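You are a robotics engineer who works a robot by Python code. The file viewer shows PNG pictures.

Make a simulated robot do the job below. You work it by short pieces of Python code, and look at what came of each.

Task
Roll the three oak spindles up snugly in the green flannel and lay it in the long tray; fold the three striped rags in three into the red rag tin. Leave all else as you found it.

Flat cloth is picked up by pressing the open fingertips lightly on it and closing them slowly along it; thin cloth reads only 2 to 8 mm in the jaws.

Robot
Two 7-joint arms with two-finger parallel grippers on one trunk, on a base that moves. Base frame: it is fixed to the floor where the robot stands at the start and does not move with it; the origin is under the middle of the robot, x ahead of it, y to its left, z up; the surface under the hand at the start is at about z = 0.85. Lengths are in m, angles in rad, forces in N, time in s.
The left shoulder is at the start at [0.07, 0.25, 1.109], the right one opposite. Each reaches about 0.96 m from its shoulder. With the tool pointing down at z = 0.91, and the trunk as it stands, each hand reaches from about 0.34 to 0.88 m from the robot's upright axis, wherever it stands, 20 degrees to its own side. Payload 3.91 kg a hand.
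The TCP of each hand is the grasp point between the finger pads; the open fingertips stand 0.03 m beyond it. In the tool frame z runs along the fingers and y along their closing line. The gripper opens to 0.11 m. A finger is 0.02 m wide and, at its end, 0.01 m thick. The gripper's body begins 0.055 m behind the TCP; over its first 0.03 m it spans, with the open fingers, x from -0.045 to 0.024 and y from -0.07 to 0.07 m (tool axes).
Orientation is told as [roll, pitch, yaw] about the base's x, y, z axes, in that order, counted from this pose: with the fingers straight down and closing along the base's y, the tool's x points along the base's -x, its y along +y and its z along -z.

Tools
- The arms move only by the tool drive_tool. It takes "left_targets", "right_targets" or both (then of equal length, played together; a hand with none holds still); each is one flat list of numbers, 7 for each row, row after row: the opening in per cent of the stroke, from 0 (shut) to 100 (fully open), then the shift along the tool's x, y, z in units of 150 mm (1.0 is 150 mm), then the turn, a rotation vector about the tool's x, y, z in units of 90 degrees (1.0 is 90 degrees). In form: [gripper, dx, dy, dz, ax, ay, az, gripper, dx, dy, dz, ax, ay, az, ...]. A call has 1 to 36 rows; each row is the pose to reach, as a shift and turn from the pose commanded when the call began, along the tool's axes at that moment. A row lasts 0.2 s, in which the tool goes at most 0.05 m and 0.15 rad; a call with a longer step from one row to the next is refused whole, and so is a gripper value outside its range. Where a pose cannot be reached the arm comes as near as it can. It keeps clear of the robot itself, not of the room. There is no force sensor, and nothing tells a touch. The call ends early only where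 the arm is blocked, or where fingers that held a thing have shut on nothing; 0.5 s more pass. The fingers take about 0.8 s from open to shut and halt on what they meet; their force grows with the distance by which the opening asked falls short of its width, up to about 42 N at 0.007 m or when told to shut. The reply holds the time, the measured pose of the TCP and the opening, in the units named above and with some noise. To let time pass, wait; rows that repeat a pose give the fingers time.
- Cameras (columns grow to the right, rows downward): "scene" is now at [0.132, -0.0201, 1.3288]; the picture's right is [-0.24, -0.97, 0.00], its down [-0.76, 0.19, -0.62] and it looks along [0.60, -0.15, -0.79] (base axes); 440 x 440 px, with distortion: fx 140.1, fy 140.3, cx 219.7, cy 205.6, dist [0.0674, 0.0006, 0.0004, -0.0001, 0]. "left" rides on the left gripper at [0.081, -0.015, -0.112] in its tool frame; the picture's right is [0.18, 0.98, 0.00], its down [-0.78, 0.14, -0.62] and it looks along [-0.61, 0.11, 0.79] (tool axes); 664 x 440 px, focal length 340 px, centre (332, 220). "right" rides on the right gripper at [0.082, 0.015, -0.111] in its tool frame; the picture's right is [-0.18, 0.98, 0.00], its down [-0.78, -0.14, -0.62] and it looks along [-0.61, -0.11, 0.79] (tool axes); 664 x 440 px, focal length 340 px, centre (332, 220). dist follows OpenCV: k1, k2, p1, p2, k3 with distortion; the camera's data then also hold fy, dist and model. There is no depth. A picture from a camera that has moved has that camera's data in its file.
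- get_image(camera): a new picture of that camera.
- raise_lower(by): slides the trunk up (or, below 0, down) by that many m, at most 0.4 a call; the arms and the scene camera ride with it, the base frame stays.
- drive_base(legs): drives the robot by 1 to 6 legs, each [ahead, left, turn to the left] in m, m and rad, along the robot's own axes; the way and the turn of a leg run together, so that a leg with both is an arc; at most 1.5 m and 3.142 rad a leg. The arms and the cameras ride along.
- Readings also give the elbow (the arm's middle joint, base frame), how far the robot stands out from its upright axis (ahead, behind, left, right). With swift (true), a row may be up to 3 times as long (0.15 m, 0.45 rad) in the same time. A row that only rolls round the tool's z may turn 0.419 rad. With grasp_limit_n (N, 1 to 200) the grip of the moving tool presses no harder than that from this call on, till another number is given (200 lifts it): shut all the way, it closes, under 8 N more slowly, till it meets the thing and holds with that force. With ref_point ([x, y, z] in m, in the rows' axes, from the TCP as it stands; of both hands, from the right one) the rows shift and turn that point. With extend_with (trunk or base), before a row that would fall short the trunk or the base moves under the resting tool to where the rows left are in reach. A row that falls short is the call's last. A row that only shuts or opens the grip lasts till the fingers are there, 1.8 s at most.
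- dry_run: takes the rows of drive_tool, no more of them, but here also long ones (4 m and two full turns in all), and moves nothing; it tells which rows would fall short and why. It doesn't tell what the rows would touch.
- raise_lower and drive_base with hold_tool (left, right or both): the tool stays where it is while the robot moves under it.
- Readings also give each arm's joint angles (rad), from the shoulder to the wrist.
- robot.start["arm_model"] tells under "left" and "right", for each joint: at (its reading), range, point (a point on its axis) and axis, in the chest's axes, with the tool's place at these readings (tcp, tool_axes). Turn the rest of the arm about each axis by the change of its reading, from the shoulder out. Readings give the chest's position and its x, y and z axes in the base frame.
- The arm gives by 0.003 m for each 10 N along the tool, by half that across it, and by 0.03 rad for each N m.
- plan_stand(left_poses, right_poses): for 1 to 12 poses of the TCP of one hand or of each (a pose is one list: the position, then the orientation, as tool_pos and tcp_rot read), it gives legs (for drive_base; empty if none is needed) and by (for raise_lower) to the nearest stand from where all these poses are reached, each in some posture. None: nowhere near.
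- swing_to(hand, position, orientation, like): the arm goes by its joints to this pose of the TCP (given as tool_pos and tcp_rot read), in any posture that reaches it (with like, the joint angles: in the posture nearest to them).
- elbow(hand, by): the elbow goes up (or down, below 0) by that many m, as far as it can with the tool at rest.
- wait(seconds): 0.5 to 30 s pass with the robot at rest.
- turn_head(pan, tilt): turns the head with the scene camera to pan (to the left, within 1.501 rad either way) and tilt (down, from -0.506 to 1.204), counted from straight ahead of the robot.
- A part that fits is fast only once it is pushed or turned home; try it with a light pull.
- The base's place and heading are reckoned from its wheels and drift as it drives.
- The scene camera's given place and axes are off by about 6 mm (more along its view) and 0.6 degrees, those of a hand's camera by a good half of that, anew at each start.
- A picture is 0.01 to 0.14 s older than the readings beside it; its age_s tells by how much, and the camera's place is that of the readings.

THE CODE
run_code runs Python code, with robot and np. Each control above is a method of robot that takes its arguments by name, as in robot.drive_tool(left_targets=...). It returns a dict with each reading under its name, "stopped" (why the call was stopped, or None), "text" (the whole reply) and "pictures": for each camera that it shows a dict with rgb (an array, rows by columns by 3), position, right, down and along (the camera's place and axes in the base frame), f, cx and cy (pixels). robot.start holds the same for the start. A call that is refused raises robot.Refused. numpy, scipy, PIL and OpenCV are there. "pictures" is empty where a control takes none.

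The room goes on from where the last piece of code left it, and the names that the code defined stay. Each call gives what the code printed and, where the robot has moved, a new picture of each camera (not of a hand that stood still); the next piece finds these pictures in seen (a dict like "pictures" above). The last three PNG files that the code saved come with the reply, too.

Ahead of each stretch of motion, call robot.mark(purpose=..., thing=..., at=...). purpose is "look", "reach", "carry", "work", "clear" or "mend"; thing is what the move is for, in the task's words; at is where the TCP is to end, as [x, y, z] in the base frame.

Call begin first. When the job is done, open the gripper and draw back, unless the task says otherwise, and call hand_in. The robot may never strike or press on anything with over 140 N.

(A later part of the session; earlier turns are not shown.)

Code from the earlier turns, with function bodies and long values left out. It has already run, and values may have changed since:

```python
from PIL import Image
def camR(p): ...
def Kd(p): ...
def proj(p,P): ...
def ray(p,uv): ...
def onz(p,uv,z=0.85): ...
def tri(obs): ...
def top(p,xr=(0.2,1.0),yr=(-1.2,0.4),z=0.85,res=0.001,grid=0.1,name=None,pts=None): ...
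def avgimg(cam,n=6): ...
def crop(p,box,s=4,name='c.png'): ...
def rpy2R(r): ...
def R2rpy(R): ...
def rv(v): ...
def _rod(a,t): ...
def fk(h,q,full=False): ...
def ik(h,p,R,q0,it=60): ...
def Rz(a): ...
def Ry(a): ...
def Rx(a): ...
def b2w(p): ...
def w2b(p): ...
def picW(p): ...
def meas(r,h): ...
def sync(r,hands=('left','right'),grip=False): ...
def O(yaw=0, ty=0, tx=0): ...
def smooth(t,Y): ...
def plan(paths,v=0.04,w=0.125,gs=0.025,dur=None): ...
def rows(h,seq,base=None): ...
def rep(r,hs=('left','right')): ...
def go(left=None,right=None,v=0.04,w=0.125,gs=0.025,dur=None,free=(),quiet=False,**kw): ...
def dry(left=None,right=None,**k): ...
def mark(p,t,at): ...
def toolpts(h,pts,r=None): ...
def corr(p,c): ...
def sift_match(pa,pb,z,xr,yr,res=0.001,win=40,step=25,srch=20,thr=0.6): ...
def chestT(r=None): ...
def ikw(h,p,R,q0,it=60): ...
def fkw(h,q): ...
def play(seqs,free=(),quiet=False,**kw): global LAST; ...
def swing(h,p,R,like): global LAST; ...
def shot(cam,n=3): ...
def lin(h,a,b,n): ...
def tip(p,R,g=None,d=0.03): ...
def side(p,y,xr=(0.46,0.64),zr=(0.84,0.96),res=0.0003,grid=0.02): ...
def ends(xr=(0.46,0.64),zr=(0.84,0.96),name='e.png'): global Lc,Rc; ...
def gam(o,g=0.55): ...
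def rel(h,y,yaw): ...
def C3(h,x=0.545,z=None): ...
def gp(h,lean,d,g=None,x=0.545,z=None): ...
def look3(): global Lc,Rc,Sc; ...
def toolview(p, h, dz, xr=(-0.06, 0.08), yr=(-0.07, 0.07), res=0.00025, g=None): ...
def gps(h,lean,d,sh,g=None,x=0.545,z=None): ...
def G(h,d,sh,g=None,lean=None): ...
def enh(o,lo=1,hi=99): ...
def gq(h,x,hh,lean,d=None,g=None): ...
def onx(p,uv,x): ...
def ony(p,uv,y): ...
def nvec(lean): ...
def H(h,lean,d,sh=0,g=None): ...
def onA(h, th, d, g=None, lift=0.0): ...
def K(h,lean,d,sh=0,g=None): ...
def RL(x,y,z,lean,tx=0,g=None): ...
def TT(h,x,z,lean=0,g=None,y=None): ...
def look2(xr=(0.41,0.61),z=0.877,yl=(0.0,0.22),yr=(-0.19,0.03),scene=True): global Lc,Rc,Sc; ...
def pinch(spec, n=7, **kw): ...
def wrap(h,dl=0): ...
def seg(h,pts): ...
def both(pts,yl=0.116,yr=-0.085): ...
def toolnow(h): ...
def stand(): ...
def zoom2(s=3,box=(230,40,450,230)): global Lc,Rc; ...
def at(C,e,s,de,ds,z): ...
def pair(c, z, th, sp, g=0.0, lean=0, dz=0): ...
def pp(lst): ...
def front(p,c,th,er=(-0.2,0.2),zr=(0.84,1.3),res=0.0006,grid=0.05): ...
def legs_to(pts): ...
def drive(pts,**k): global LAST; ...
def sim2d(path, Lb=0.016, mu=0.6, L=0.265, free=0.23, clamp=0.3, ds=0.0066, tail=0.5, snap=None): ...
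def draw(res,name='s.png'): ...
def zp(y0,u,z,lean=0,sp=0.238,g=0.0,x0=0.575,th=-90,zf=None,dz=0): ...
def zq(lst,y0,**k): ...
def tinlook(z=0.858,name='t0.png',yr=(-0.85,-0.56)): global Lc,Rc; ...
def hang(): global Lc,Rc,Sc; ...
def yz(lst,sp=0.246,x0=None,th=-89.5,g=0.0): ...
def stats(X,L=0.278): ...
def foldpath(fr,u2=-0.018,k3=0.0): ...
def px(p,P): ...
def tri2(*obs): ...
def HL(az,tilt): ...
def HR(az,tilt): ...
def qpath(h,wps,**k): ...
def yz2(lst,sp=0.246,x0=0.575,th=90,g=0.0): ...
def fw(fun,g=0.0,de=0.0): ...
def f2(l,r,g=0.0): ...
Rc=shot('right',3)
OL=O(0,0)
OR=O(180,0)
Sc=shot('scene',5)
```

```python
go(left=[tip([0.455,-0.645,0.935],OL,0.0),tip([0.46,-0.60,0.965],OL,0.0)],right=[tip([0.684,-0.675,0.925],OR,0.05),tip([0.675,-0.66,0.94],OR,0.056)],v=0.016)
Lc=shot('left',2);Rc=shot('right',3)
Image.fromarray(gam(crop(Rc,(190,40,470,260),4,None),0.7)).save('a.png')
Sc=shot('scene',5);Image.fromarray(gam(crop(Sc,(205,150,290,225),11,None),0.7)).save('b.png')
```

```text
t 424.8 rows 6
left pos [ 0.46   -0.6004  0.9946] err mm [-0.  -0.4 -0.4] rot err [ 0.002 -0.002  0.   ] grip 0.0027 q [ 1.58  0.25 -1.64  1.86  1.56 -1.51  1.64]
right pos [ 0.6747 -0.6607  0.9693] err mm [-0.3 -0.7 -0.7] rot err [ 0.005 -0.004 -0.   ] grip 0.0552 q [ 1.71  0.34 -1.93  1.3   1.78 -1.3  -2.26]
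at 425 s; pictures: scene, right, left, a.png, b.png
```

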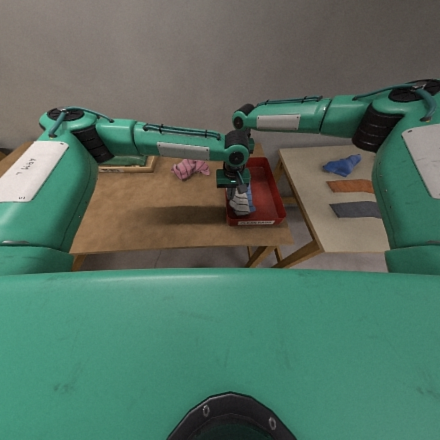

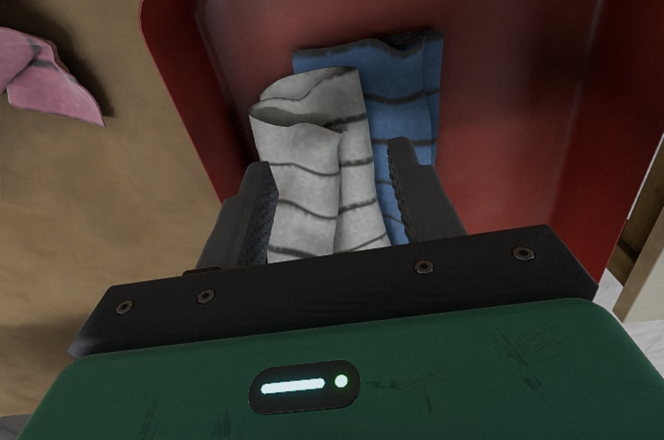

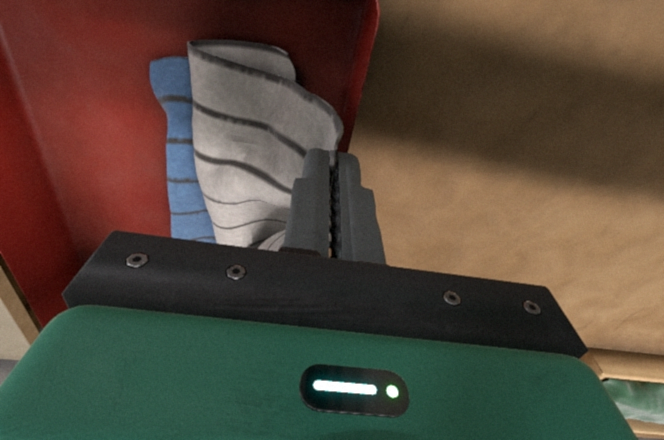

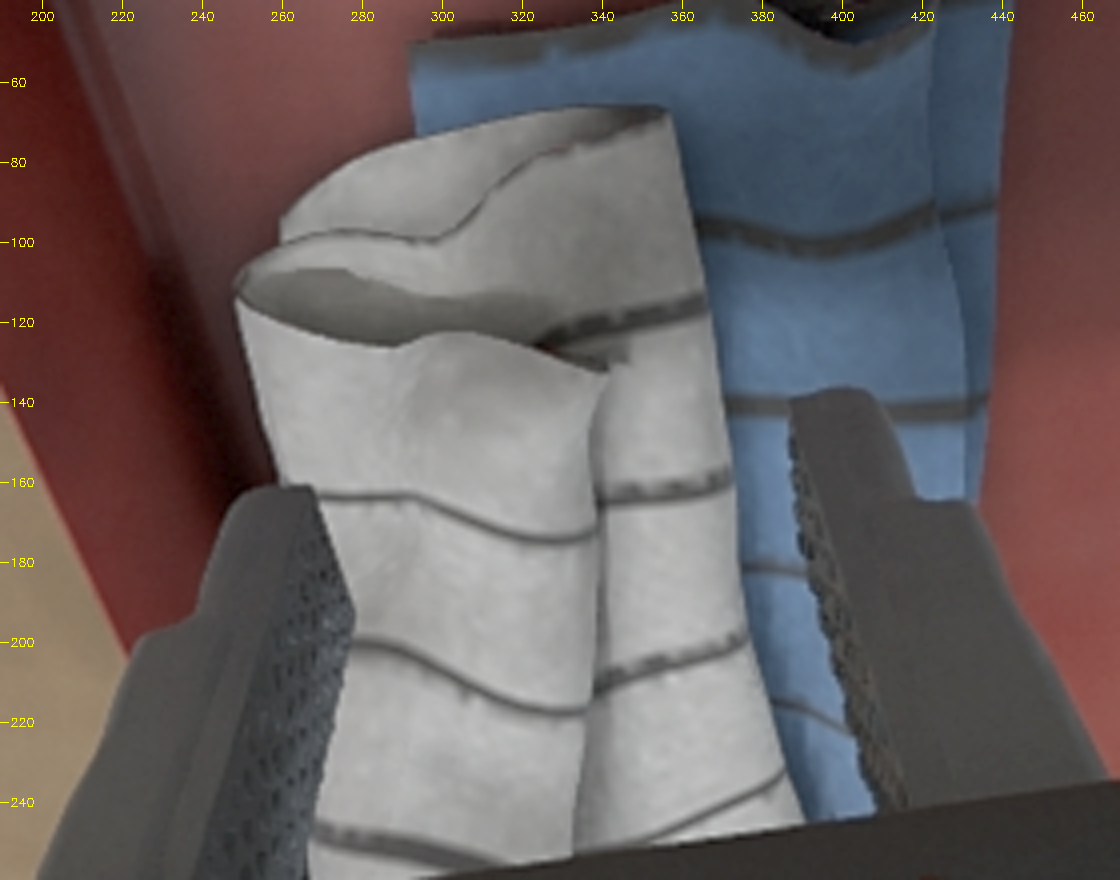

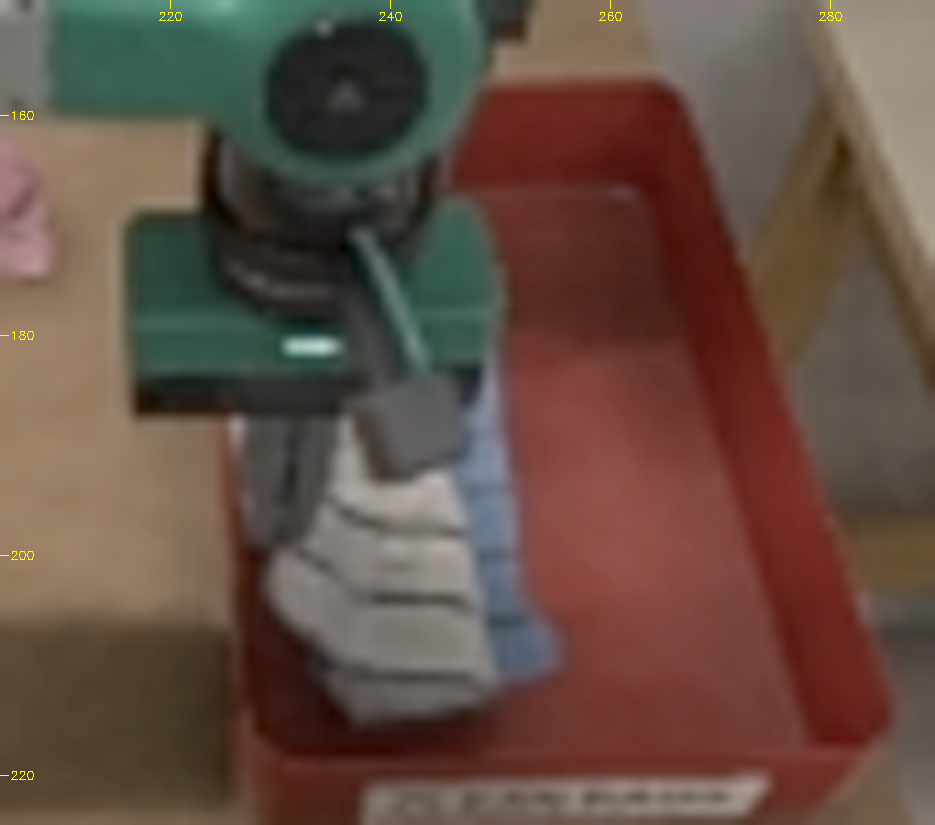

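```python
R1=Rc
print(onz(R1,(340,132),0.88),onz(R1,(248,110),0.875),onz(R1,(356,66),0.87))
go(right=[tip([0.652,-0.655,0.908],O(187,0),0.042)],v=0.02)
Rc=shot('right',3)
Image.fromarray(gam(crop(Rc,(190,20,470,240),4,None),0.7)).save('a.png')
```

```text
[[ 0.6648 -0.6643  0.88  ]] [[ 0.6869 -0.6101  0.875 ]] [[ 0.6993 -0.6796  0.87  ]]
t 426.0 rows 2
right pos [ 0.6516 -0.656   0.9378] err mm [-0.4 -1.  -0.2] rot err [ 0.005 -0.    -0.001] grip 0.0421 q [ 1.67  0.36 -1.94  1.38  1.73 -1.26 -2.32]
at 426 s; pictures: scene, right, a.png
```

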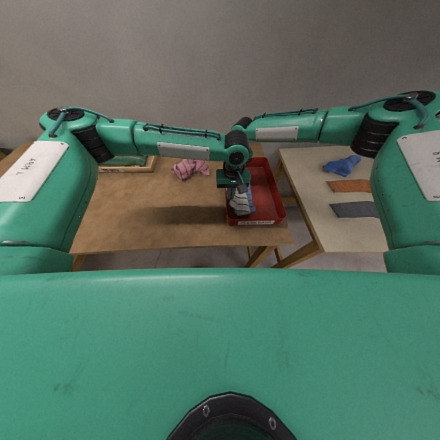

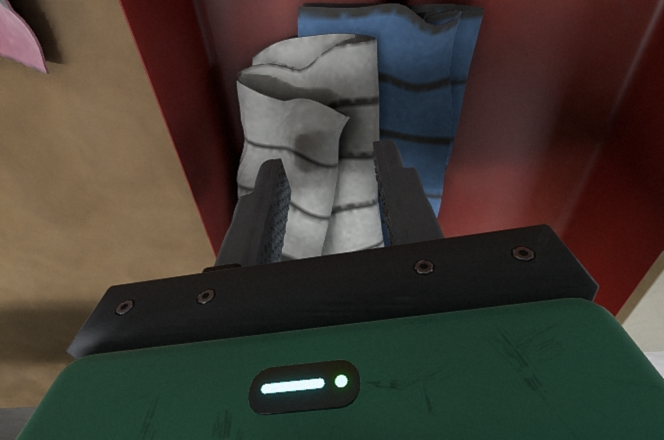

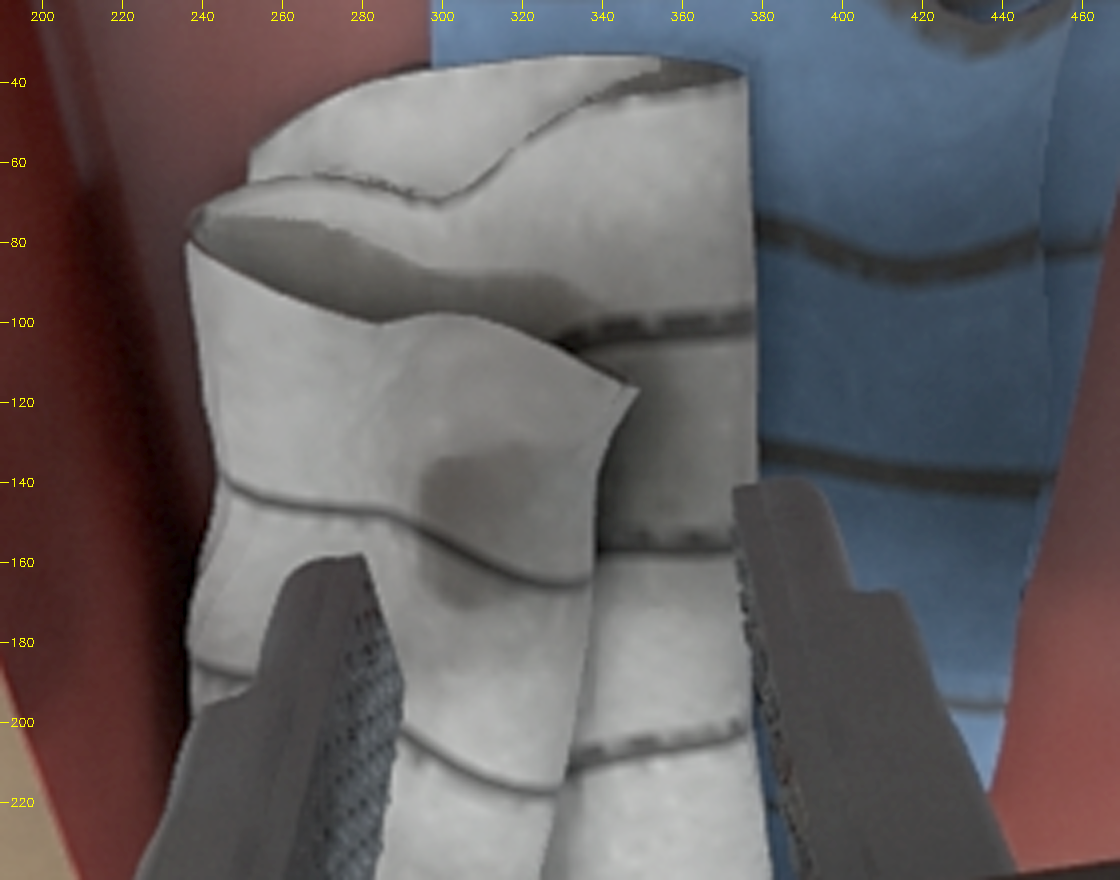

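```python
for n,a,b in [('corner',(341,132),(348.5,116.5)),('fold2',(248,112),(236,80)),('fold1',(356,66),(375.5,37)),('top stripe1 end',(338,172),(337,164.5)),('top stripe2 end',(336,216),(329,217.5)),('mid stripe1 end',(365,114),(377.5,99)),('mid stripe2 end',(372,159),(378,155)),('top kink',(288,126),(285,100))]:
    X,e=tri([(R1,a),(Rc,b)]);print(n,X.round(4),e)
print(R1['position'],Rc['position'])
```

```text
corner [ 0.6671 -0.6653  0.8859] [array([0.2, 0.2]), array([-0.2, -0.4])]
fold2 [ 0.6802 -0.6051  0.859 ] [array([0.7, 0.1]), array([-0.9, -0.4])]
fold1 [ 0.6985 -0.6797  0.8673] [array([0.2, 0.1]), array([-0.2, -0.3])]
top stripe1 end [ 0.6378 -0.6584  0.8819] [array([-0.1, -0.3]), array([0.1, 0.3])]
top stripe2 end [ 0.61   -0.6522  0.8941] [array([-0., -0.]), array([-0., -0.])]
mid stripe1 end [ 0.6686 -0.6815  0.8677] [array([0.1, 0.1]), array([-0.1, -0.2])]
mid stripe2 end [ 0.6364 -0.6825  0.8696] [array([0.1, 0.2]), array([-0.1, -0.4])]
top kink [ 0.6796 -0.636   0.8935] [array([0.3, 0.2]), array([-0.4, -0.3])]
[ 0.7539 -0.6757  1.0823] [ 0.7324 -0.6612  1.0505]
at 426 s; pictures: none, as the robot has not moved
```

```python
OR=O(189,0)
go(right=[tip([0.656,-0.652,0.871],OR,0.044)],v=0.012)
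Rp=shot('right',1)
pinch({'right':[-0.002,0.012,0]},7)
Rc=shot('right',2)
Image.fromarray(gam(np.hstack([crop(Rp,(210,50,460,250),2.6,None),crop(Rc,(210,50,460,250),2.6,None)]),0.65)).save('a.png')
```

```text
t 427.3 rows 4
right pos [ 0.6558 -0.652   0.9005] err mm [-0.2 -0.  -0.5] rot err [ 0.    -0.003 -0.   ] grip 0.0421 q [ 1.62  0.33 -1.96  1.33  1.7  -1.21 -2.36]
t 430.1 rows 8
right pos [ 0.6539 -0.6413  0.9004] err mm [-0.1 -1.3 -0.6] rot err [ 0.003  0.002 -0.   ] grip 0.0022 q [ 1.61  0.31 -1.96  1.32  1.71 -1.22 -2.35]
at 430 s; pictures: scene, right, a.png
```

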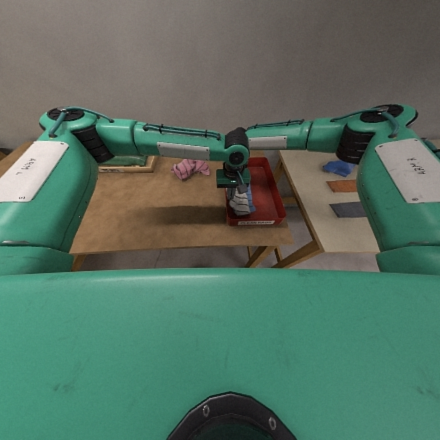

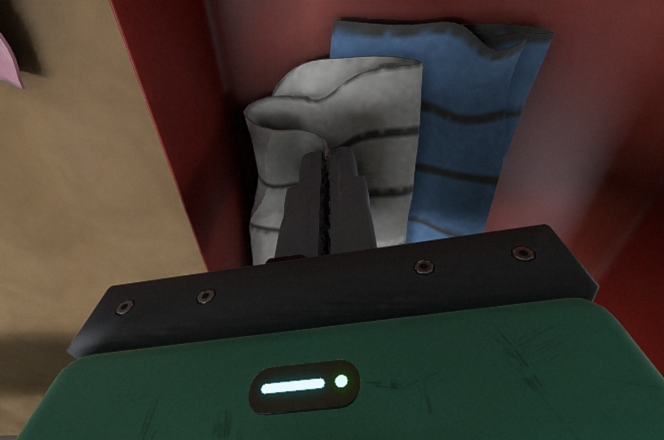

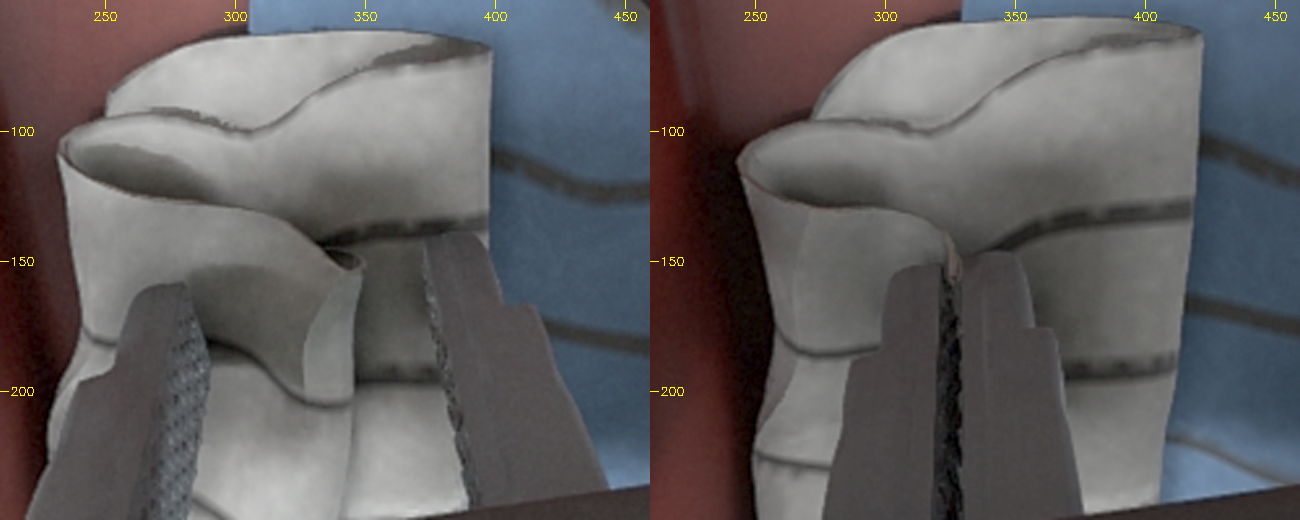

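```python
def pq(x,y,z,lean=0,th=90,sp=0.238,g=0.0): return pair((x,y),z,th,sp,g,lean)   # lean>0: body toward +y
W=[(tip([0.452,-0.612,0.99],O(0,0),0.0),tip([0.676,-0.64,0.96],O(184,0),0.0)),pq(0.565,-0.625,1.09),pq(0.545,-0.57,1.12),pq(0.52,-0.49,1.06,5,94),pq(0.508,-0.42,0.96,12,97),pq(0.505,-0.385,0.89,20,97),pq(0.505,-0.375,0.868,25,97)]
r=dry(**pp(W),v=0.025)
if 'every row is in reach' in r['text']:
    mark('mend','white striped rag',[0.39,-0.38,0.895])
    go(**pp(W),v=[0.022,0.03,0.03,0.028,0.024,0.02,0.012])
    zoom2(2.6,(210,50,460,250))
    Sc=shot('scene',5);Image.fromarray(gam(top(Sc,xr=(0.30,0.80),yr=(-0.80,-0.25),z=0.86,res=0.0005,grid=0.05),0.8)).save('t1.png')
```

```text
26 rows; right hand would fall short: row 24, 25, 26 (row 24: joint 2 at its end (1 is at the shoulder); short by 0.01 m and 0.017 rad; no clear posture reaches the last pose from here; it does with the base 0.0 m ahead and 0.1 to the left and the trunk moved by -0.15; with extend_with the robot looks for a place from which the rows are in reach)
at 430 s; pictures: scene
```

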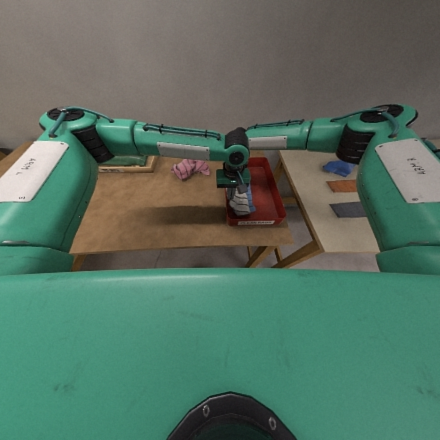

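```python
W=W[:3]+[pq(0.518,-0.50,1.06,4,94),pq(0.504,-0.435,0.96,9,98),pq(0.500,-0.40,0.89,14,99),pq(0.500,-0.39,0.868,17,99)]
r=dry(**pp(W),v=0.025)
if 'every row is in reach' in r['text']:
    mark('mend','white striped rag',[0.383,-0.40,0.897])
    go(**pp(W),v=[0.022,0.03,0.03,0.028,0.024,0.02,0.012])
    zoom2(2.6,(210,50,460,250))
    Sc=shot('scene',5);Image.fromarray(gam(top(Sc,xr=(0.30,0.80),yr=(-0.80,-0.25),z=0.86,res=0.0005,grid=0.05),0.8)).save('t1.png')
```

```text
26 rows; right hand would fall short: row 26 (row 26: joint 2 at its end (1 is at the shoulder); short by 0.018 m and 0.035 rad; no clear posture reaches the last pose from here; it does with the base 0.0 m ahead and 0.1 to the left and the trunk moved by -0.15; with extend_with the robot looks for a place from which the rows are in reach)
at 430 s; pictures: scene
```

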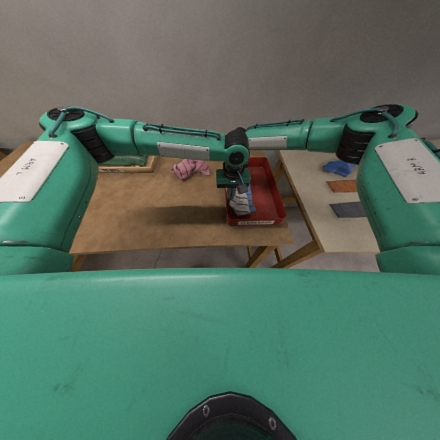

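```python
mark('mend','white striped rag',[0.43,-0.62,1.15])
go(**pp([W[0],pq(0.555,-0.622,1.06),pq(0.535,-0.615,1.125)]),v=[0.022,0.03,0.03])
drive([(-0.016,-0.544,7.0)])
W=[pq(0.522,-0.48,1.06,5,97),pq(0.508,-0.415,0.96,12,97),pq(0.505,-0.38,0.89,20,97),pq(0.505,-0.37,0.868,25,97)]
r=dry(**pp(W),v=0.025)
if 'every row is in reach' in r['text']:
    mark('mend','white striped rag',[0.387,-0.372,0.895])
    go(**pp(W),v=[0.028,0.024,0.02,0.012])
    zoom2(2.6,(210,50,460,250))
    Sc=shot('scene',5);Image.fromarray(gam(top(Sc,xr=(0.30,0.80),yr=(-0.80,-0.25),z=0.86,res=0.0005,grid=0.05),0.8)).save('t1.png')
```

```text
t 432.6 rows 10
left pos [ 0.4159 -0.6154  1.1555] err mm [-0.1 -0.4 -0.5] rot err [ 0.002 -0.002 -0.002] grip 0.0027 q [ 1.79  0.2  -1.42  1.87  1.83 -1.69  1.73]
right pos [ 0.6541 -0.6164  1.1545] err mm [ 0.1 -1.4 -0.5] rot err [0.006 0.    0.002] grip 0.0022 q [ 1.94  0.28 -1.8   1.28  1.94 -1.55 -2.22]
None t 433.9 (array([-0.0154, -0.5498]), 0.12899999999999998) [ 0.4213 -0.5485  1.1553] [ 0.6571 -0.5124  1.1546] 0.0027 0.0022
13 rows; every row is in reach
t 438.2 rows 15
left pos [ 0.386  -0.3718  0.8965] err mm [0.7 0.1 0.3] rot err [-0.004 -0.    -0.   ] grip 0.0027 q [ 1.23  0.91 -1.61  2.23  1.32 -1.03  1.3 ]
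right pos [ 0.6216 -0.3401  0.8965] err mm [0.  2.8 1.3] rot err [-0.008 -0.005 -0.001] grip 0.0022 q [ 1.45 -0.4  -1.91  0.55  1.5  -1.68 -2.17]
at 438 s; pictures: scene, right, left, a.png, t1.png
```

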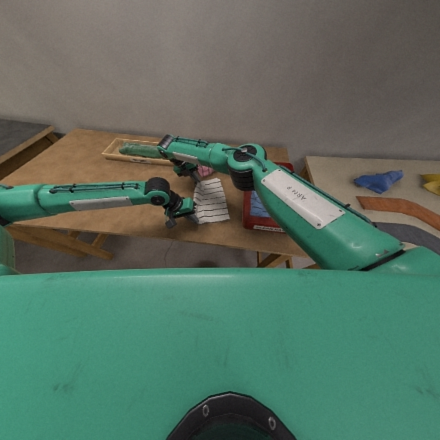

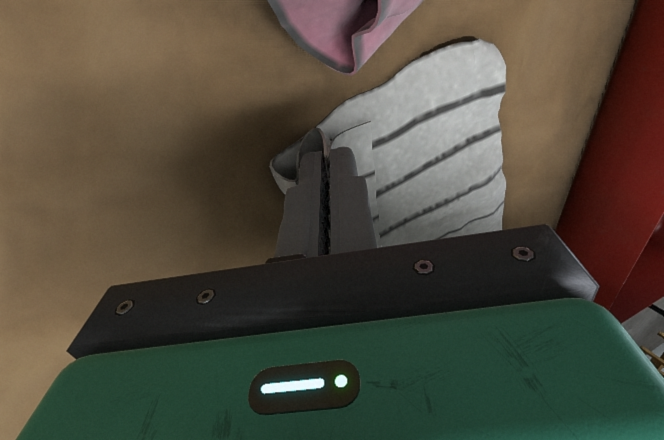

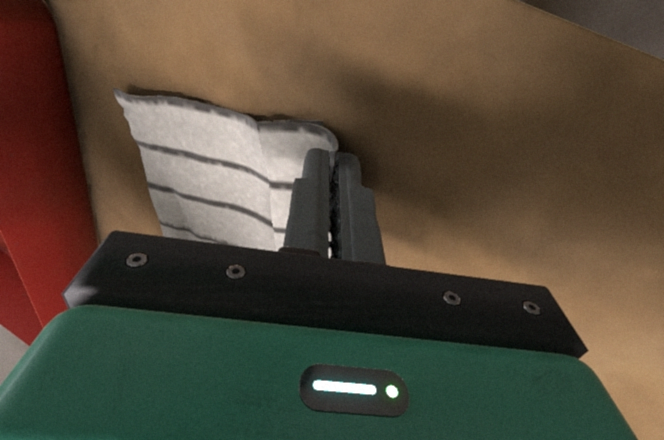

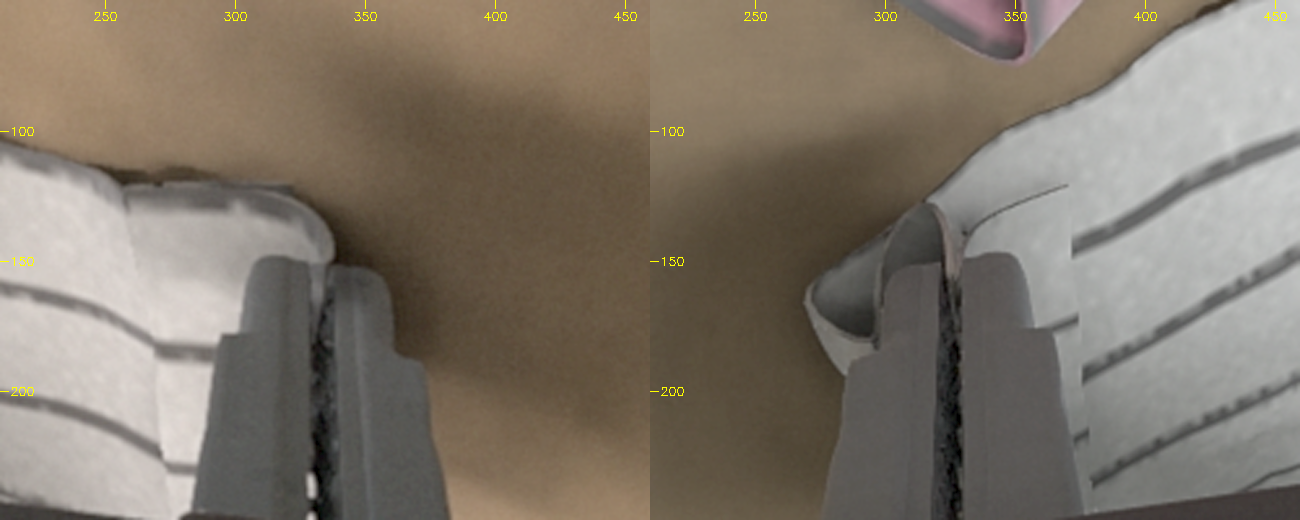

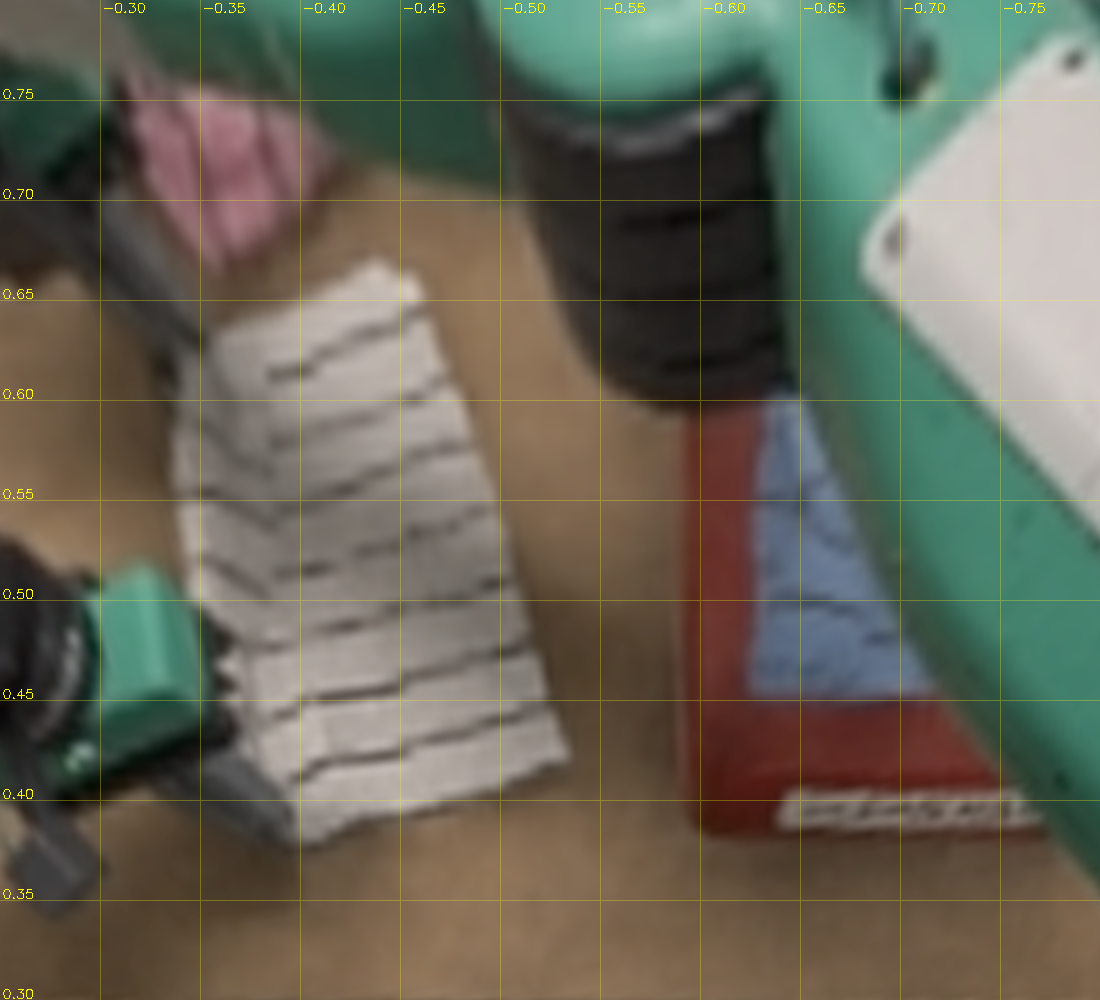

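```python
a=pq(0.505,-0.372,0.866,20,97,g=0.022);b=pq(0.505,-0.385,0.905,5,97,g=0.04)
r=dry(**pp([a,b]),dur=[3,3])
if 'every row is in reach' in r['text']:
    go(**pp([a,b]),dur=[3,3])
    zoom2(2.6,(210,50,460,250))
    a=top(Rc,xr=(0.53,0.69),yr=(-0.48,-0.29),z=0.858,res=0.0003,grid=0.02);b=top(Lc,xr=(0.35,0.51),yr=(-0.52,-0.33),z=0.858,res=0.0003,grid=0.02)
    Image.fromarray(gam(np.hstack([a,b]),0.8)).save('t0.png')
    Sc=shot('scene',5);Image.fromarray(gam(crop(Sc,(165,165,245,235),12,None),0.8)).save('b.png')
```

```text
6 rows; every row is in reach
t 440.4 rows 6
left pos [ 0.3873 -0.3967  0.936 ] err mm [0.7 0.2 0.1] rot err [-0.003 -0.003  0.001] grip 0.0398 q [ 1.4   0.67 -1.65  2.23  1.35 -1.42  1.57]
right pos [ 0.6221 -0.3678  0.9338] err mm [-0.7  0.1 -1.1] rot err [-0.006  0.002  0.001] grip 0.0403 q [ 1.52 -0.07 -1.74  1.03  1.58 -1.48 -2.03]
at 440 s; pictures: scene, right, left, a.png, t0.png, b.png
```

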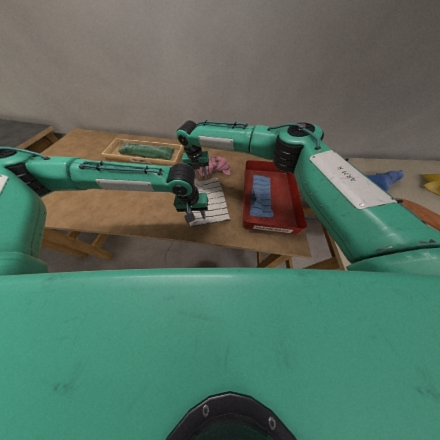

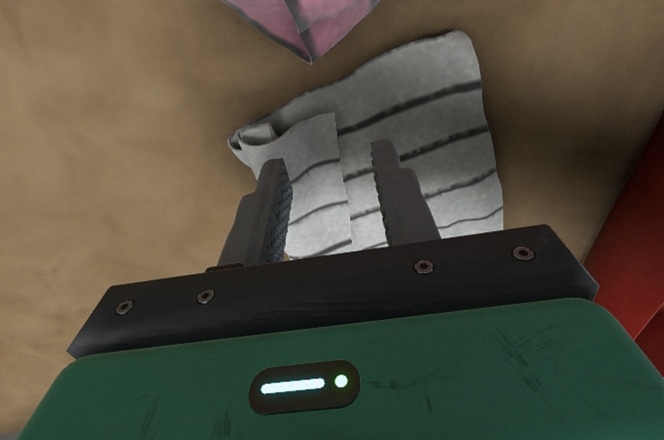

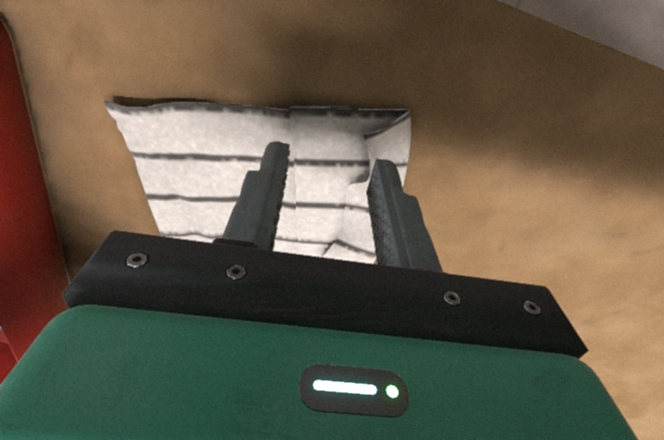

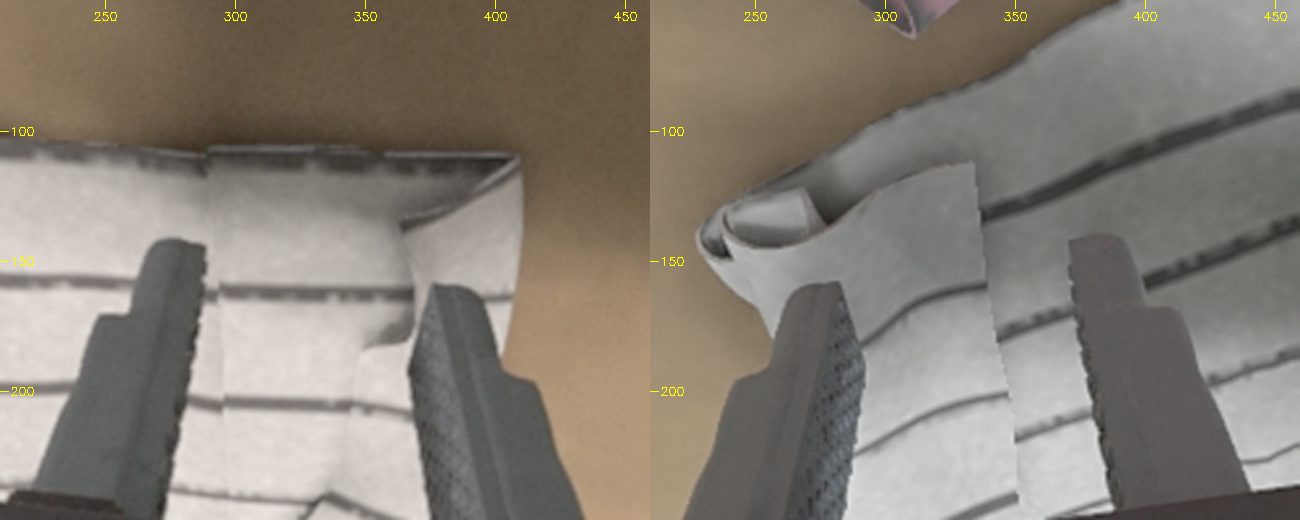

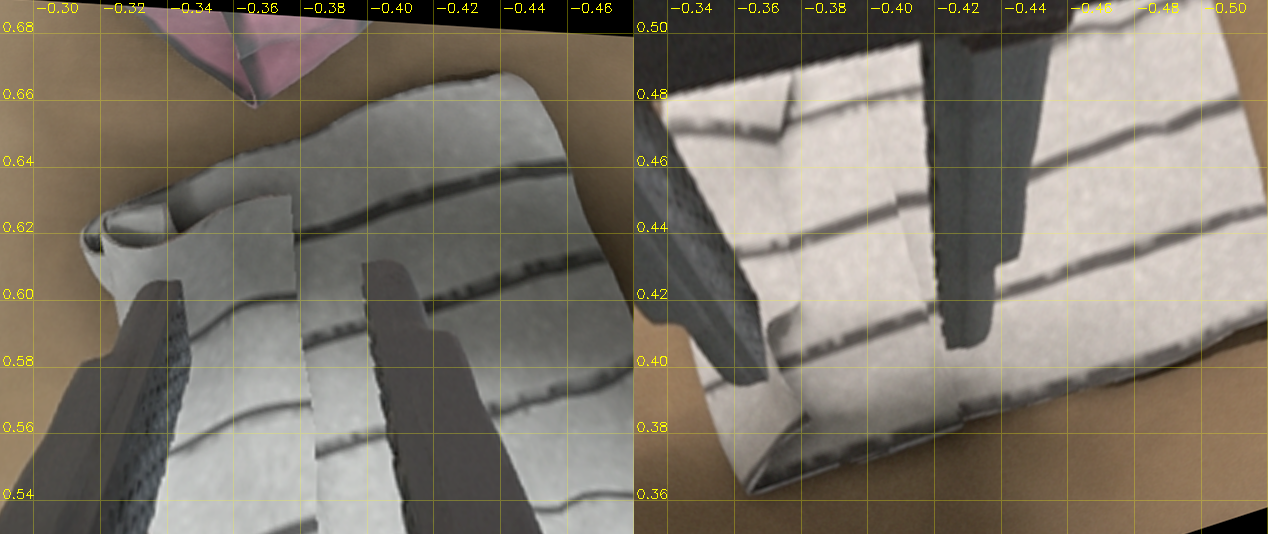

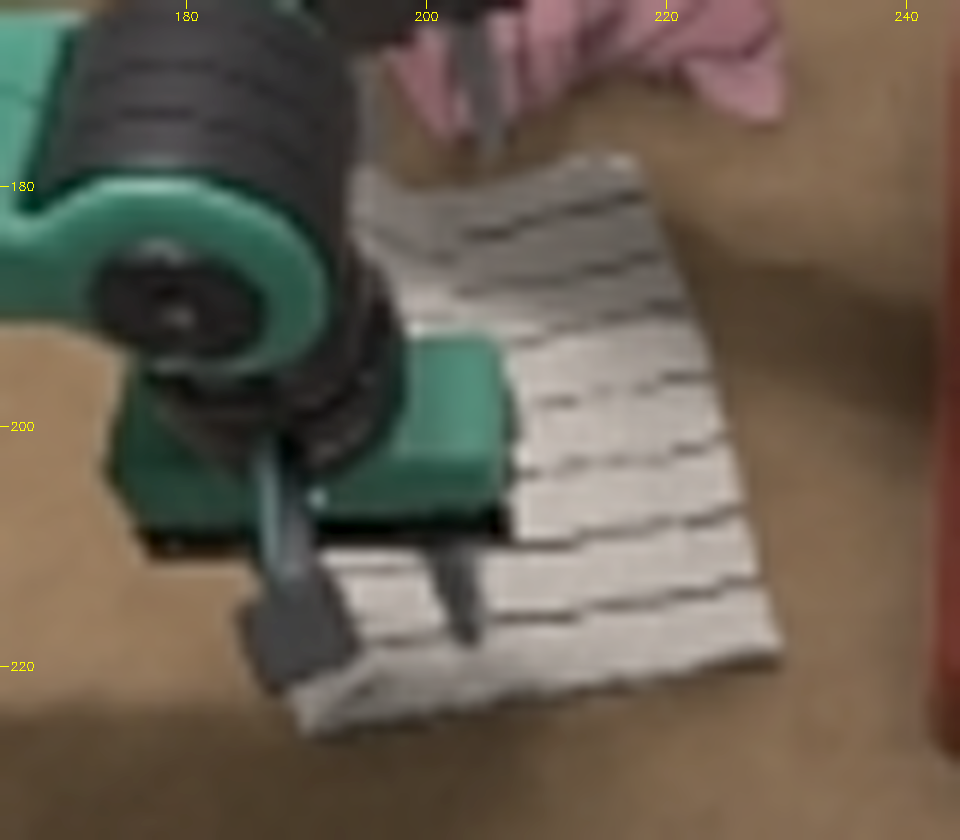

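```python
L1,R1=Lc,Rc
mark('reach','hem corners of the white striped rag',[0.3765,-0.373,0.888])
go(left=[tip([0.374,-0.372,0.895],O(18,0),0.04)],right=[tip([0.612,-0.395,0.89],O(184,0,-22),0.036)],v=0.02)
zoom2(2.6,(210,50,460,250))
```

```text
t 441.7 rows 4
left pos [ 0.375  -0.3722  0.9245] err mm [ 1.  -0.2 -0.5] rot err [ 0.    -0.    -0.002] grip 0.0398 q [ 1.4   0.7  -1.67  2.25  1.33 -1.49  1.76]
right pos [ 0.6116 -0.4064  0.917 ] err mm [-0.4 -0.2 -0.8] rot err [ 0.001  0.003 -0.002] grip 0.0372 q [ 1.4   0.27 -1.62  1.4   1.55 -1.09 -1.98]
at 442 s; pictures: scene, right, left, a.png
```

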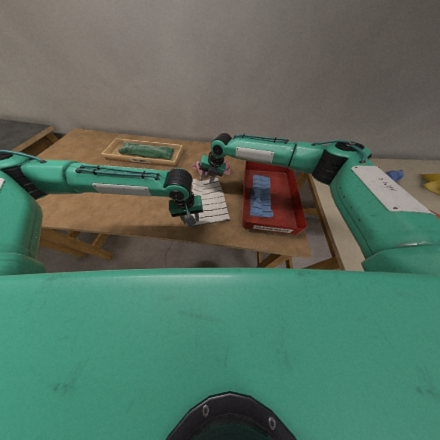

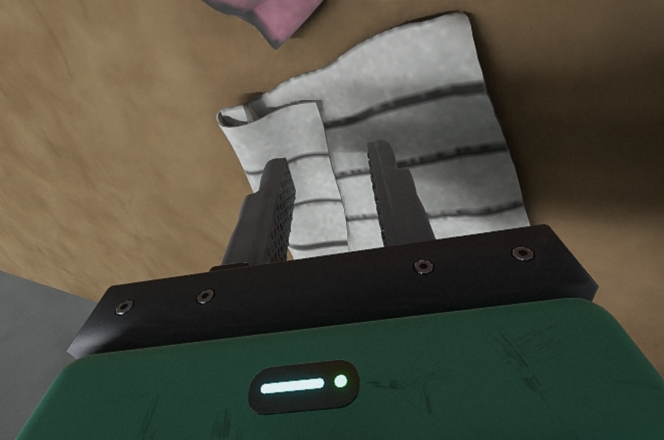

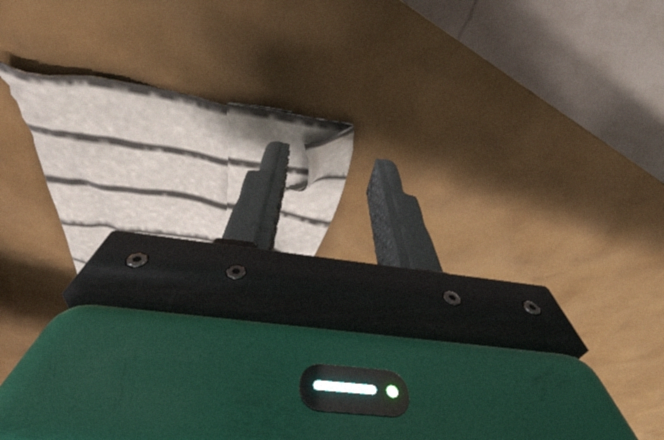

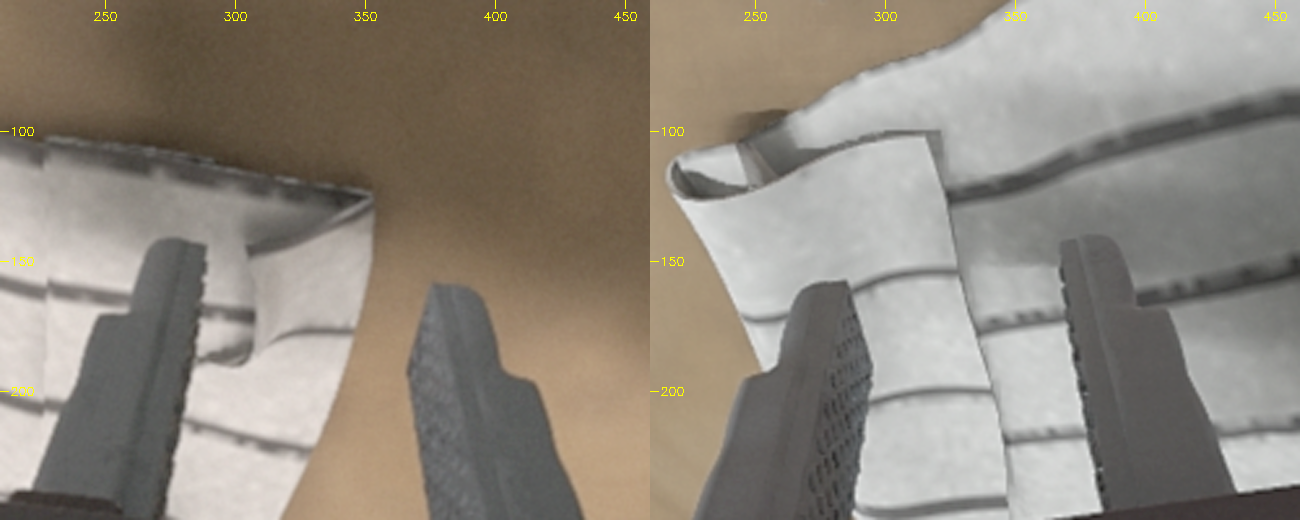

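```python
for n,a,b in [('F',(334,112),(315,102)),('F stripe1',(338.5,159.5),(328,154)),('F stripe2',(347,201),(341,199.5)),('roll',(227,140),(216,117))]:
    X,e=tri([(R1,a),(Rc,b)]);print(n,X.round(4),e)
for n,a,b in [('N',(364,136),(305,145)),('N base',(409,109),(352.5,123)),('N2',(367,172),(306,186)),('N stripe base',(406,164),(346,176))]:
    X,e=tri([(L1,a),(Lc,b)]);print(n,X.round(4),e)
L2,R2=shot('left',4),shot('right',4)
Image.fromarray(gam(np.hstack([crop(L1,(320,95,430,255),6,None),crop(L2,(265,95,375,255),6,None)]),1.2)).save('a.png')
```

```text
F [ 0.6317 -0.377   0.8597] [array([0.1, 0.7]), array([-0. , -0.7])]
F stripe1 [ 0.5996 -0.3787  0.8557] [array([0.1, 0.6]), array([-0. , -0.6])]
F stripe2 [ 0.5668 -0.3833  0.855 ] [array([0.1, 0.3]), array([-0. , -0.3])]
roll [ 0.6247 -0.3168  0.8689] [array([0.2, 0.9]), array([-0.1, -0.8])]
N [ 0.3866 -0.3813  0.8535] [array([0.5, 0. ]), array([-0.5, -0.1])]
N base [ 0.3684 -0.3584  0.8334] [array([ 0.3, -0. ]), array([-0.3, -0. ])]
N2 [ 0.3871 -0.3784  0.8948] [array([ 1.6, -0. ]), array([-1.6, -0.2])]
N stripe base [ 0.4075 -0.3408  0.8258] [array([ 1. , -0.1]), array([-1., -0.])]
at 442 s; pictures: a.png
```

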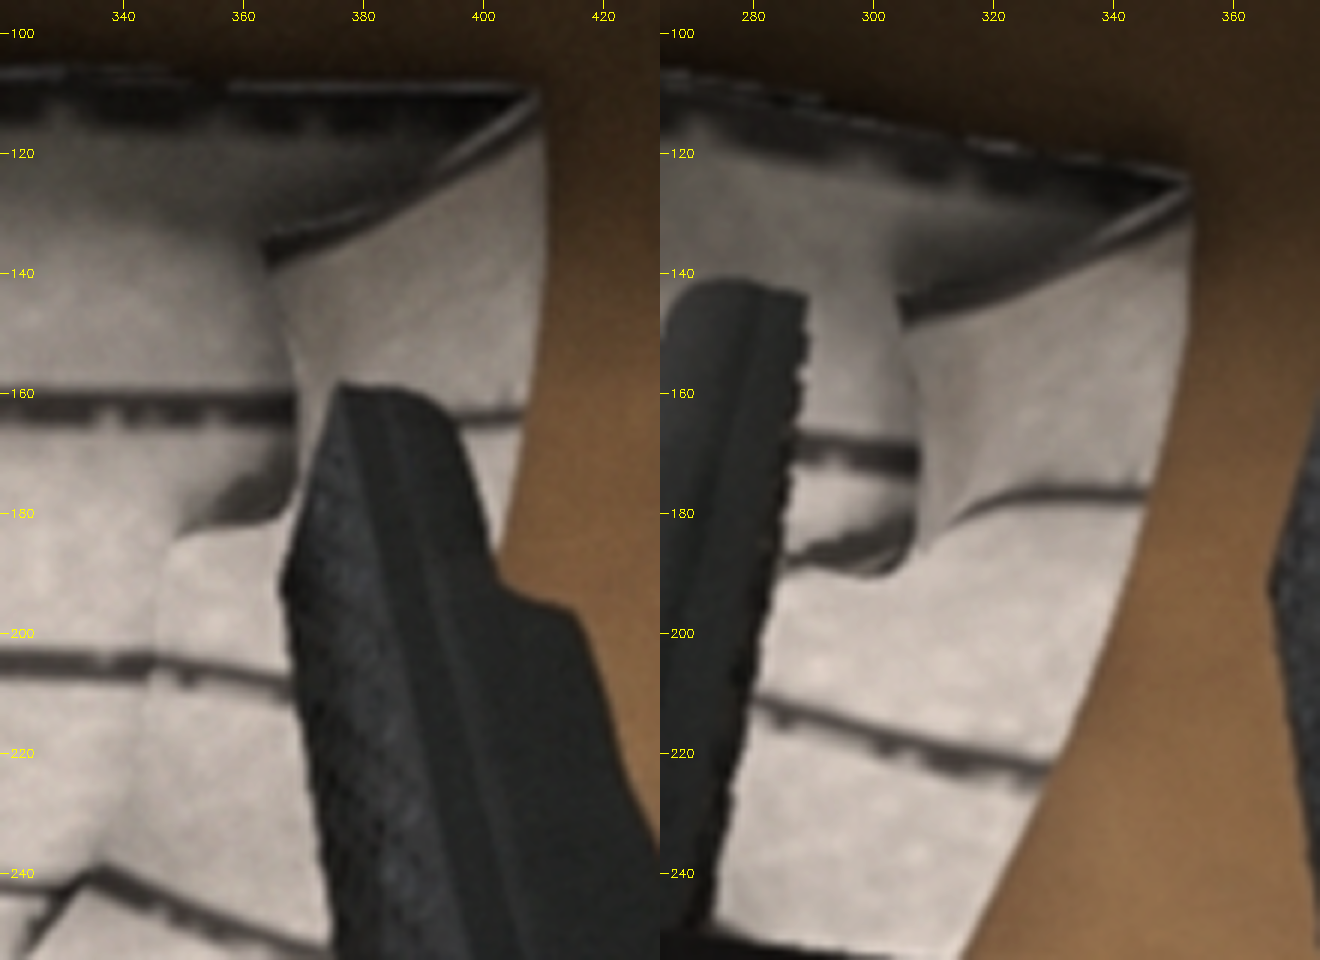

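```python
sN=np.array([-0.31,0.95,0]);eN=np.array([0.95,0.31,0]);bN=np.array([0.362,-0.364,0])
c=bN+eN*0.012-sN*0.015;OL=O(18,0)
go(left=[tip([c[0],c[1],0.859],OL,0.038)],v=0.012)
Lp=shot('left',1)
mark('mend','hem corner of the white striped rag',[0.37,-0.36,0.897])
pinch({'left':list(sN*0.016+np.array([0,0,0.006]))},7)
Lc=shot('left',2)
Image.fromarray(gam(np.hstack([crop(Lp,(210,50,460,250),2.6,None),crop(Lc,(210,50,460,250),2.6,None)]),0.9)).save('a.png')
```

```text
t 443.0 rows 4
left pos [ 0.379  -0.3746  0.8886] err mm [ 1.  -0.1 -0.4] rot err [ 0.002  0.001 -0.002] grip 0.0398 q [ 1.34  0.68 -1.71  2.21  1.25 -1.45  1.74]
t 445.1 rows 8
left pos [ 0.3742 -0.3595  0.8948] err mm [ 1.1 -0.2 -0.2] rot err [-0.005 -0.001 -0.002] grip 0.0021 q [ 1.34  0.73 -1.7   2.24  1.25 -1.45  1.72]
at 445 s; pictures: scene, left, a.png
```

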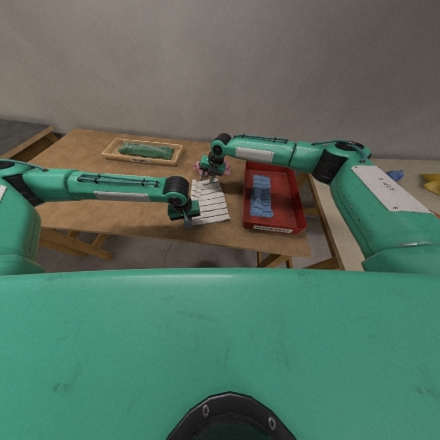

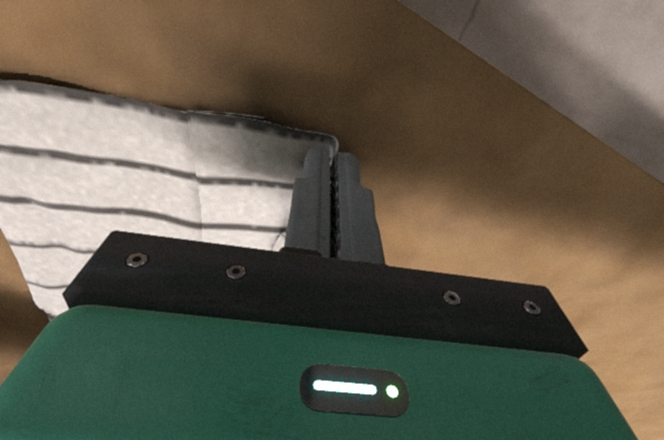

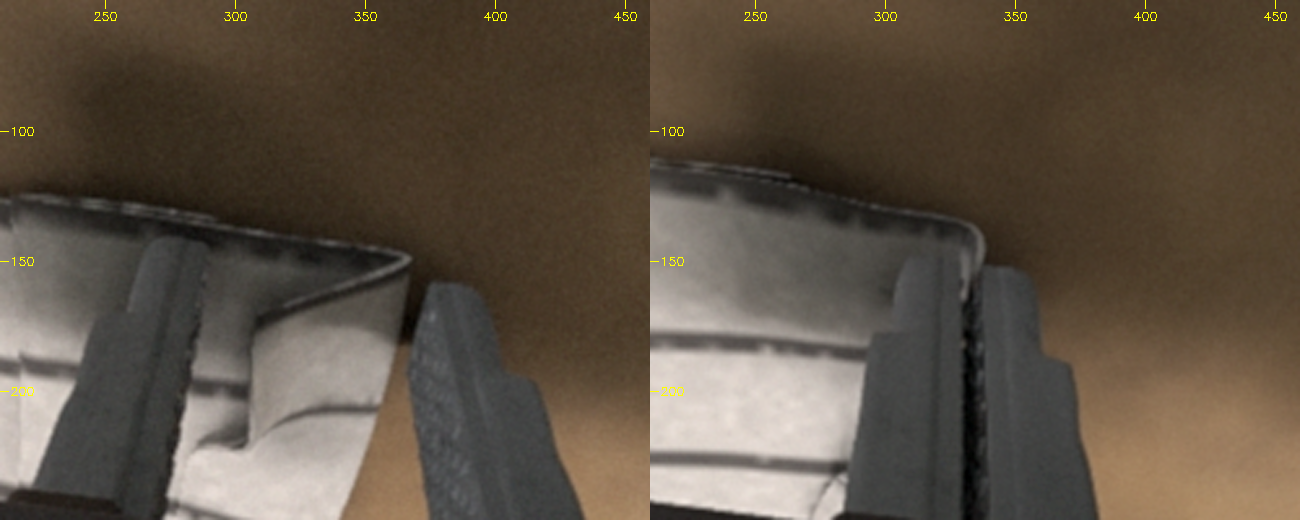

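```python
go(left=[tip([0.378,-0.34,0.91],O(14,0),0.0),tip([0.392,-0.31,0.95],O(10,0),0.0)],right=[tip([0.612,-0.38,0.905],O(184,0,-12),0.045),tip([0.612,-0.365,0.92],O(184,0,-5),0.05)],v=0.016)
Lc=shot('left',2);Rc=shot('right',3)
Image.fromarray(gam(crop(Rc,(190,40,470,260),4,None),0.9)).save('a.png')
Sc=shot('scene',5);Image.fromarray(gam(crop(Sc,(165,165,245,235),12,None),0.8)).save('b.png')
```

```text
t 447.1 rows 7
left pos [ 0.3929 -0.31    0.9794] err mm [ 0.9 -0.  -0.6] rot err [-0.004  0.004  0.001] grip 0.0021 q [ 1.5   0.87 -1.61  2.26  1.48 -1.53  1.44]
right pos [ 0.6114 -0.3683  0.9491] err mm [-0.6 -0.6 -0.8] rot err [ 0.    -0.001 -0.001] grip 0.0504 q [ 1.52  0.04 -1.67  1.2   1.58 -1.37 -1.93]
at 447 s; pictures: scene, right, left, a.png, b.png
```

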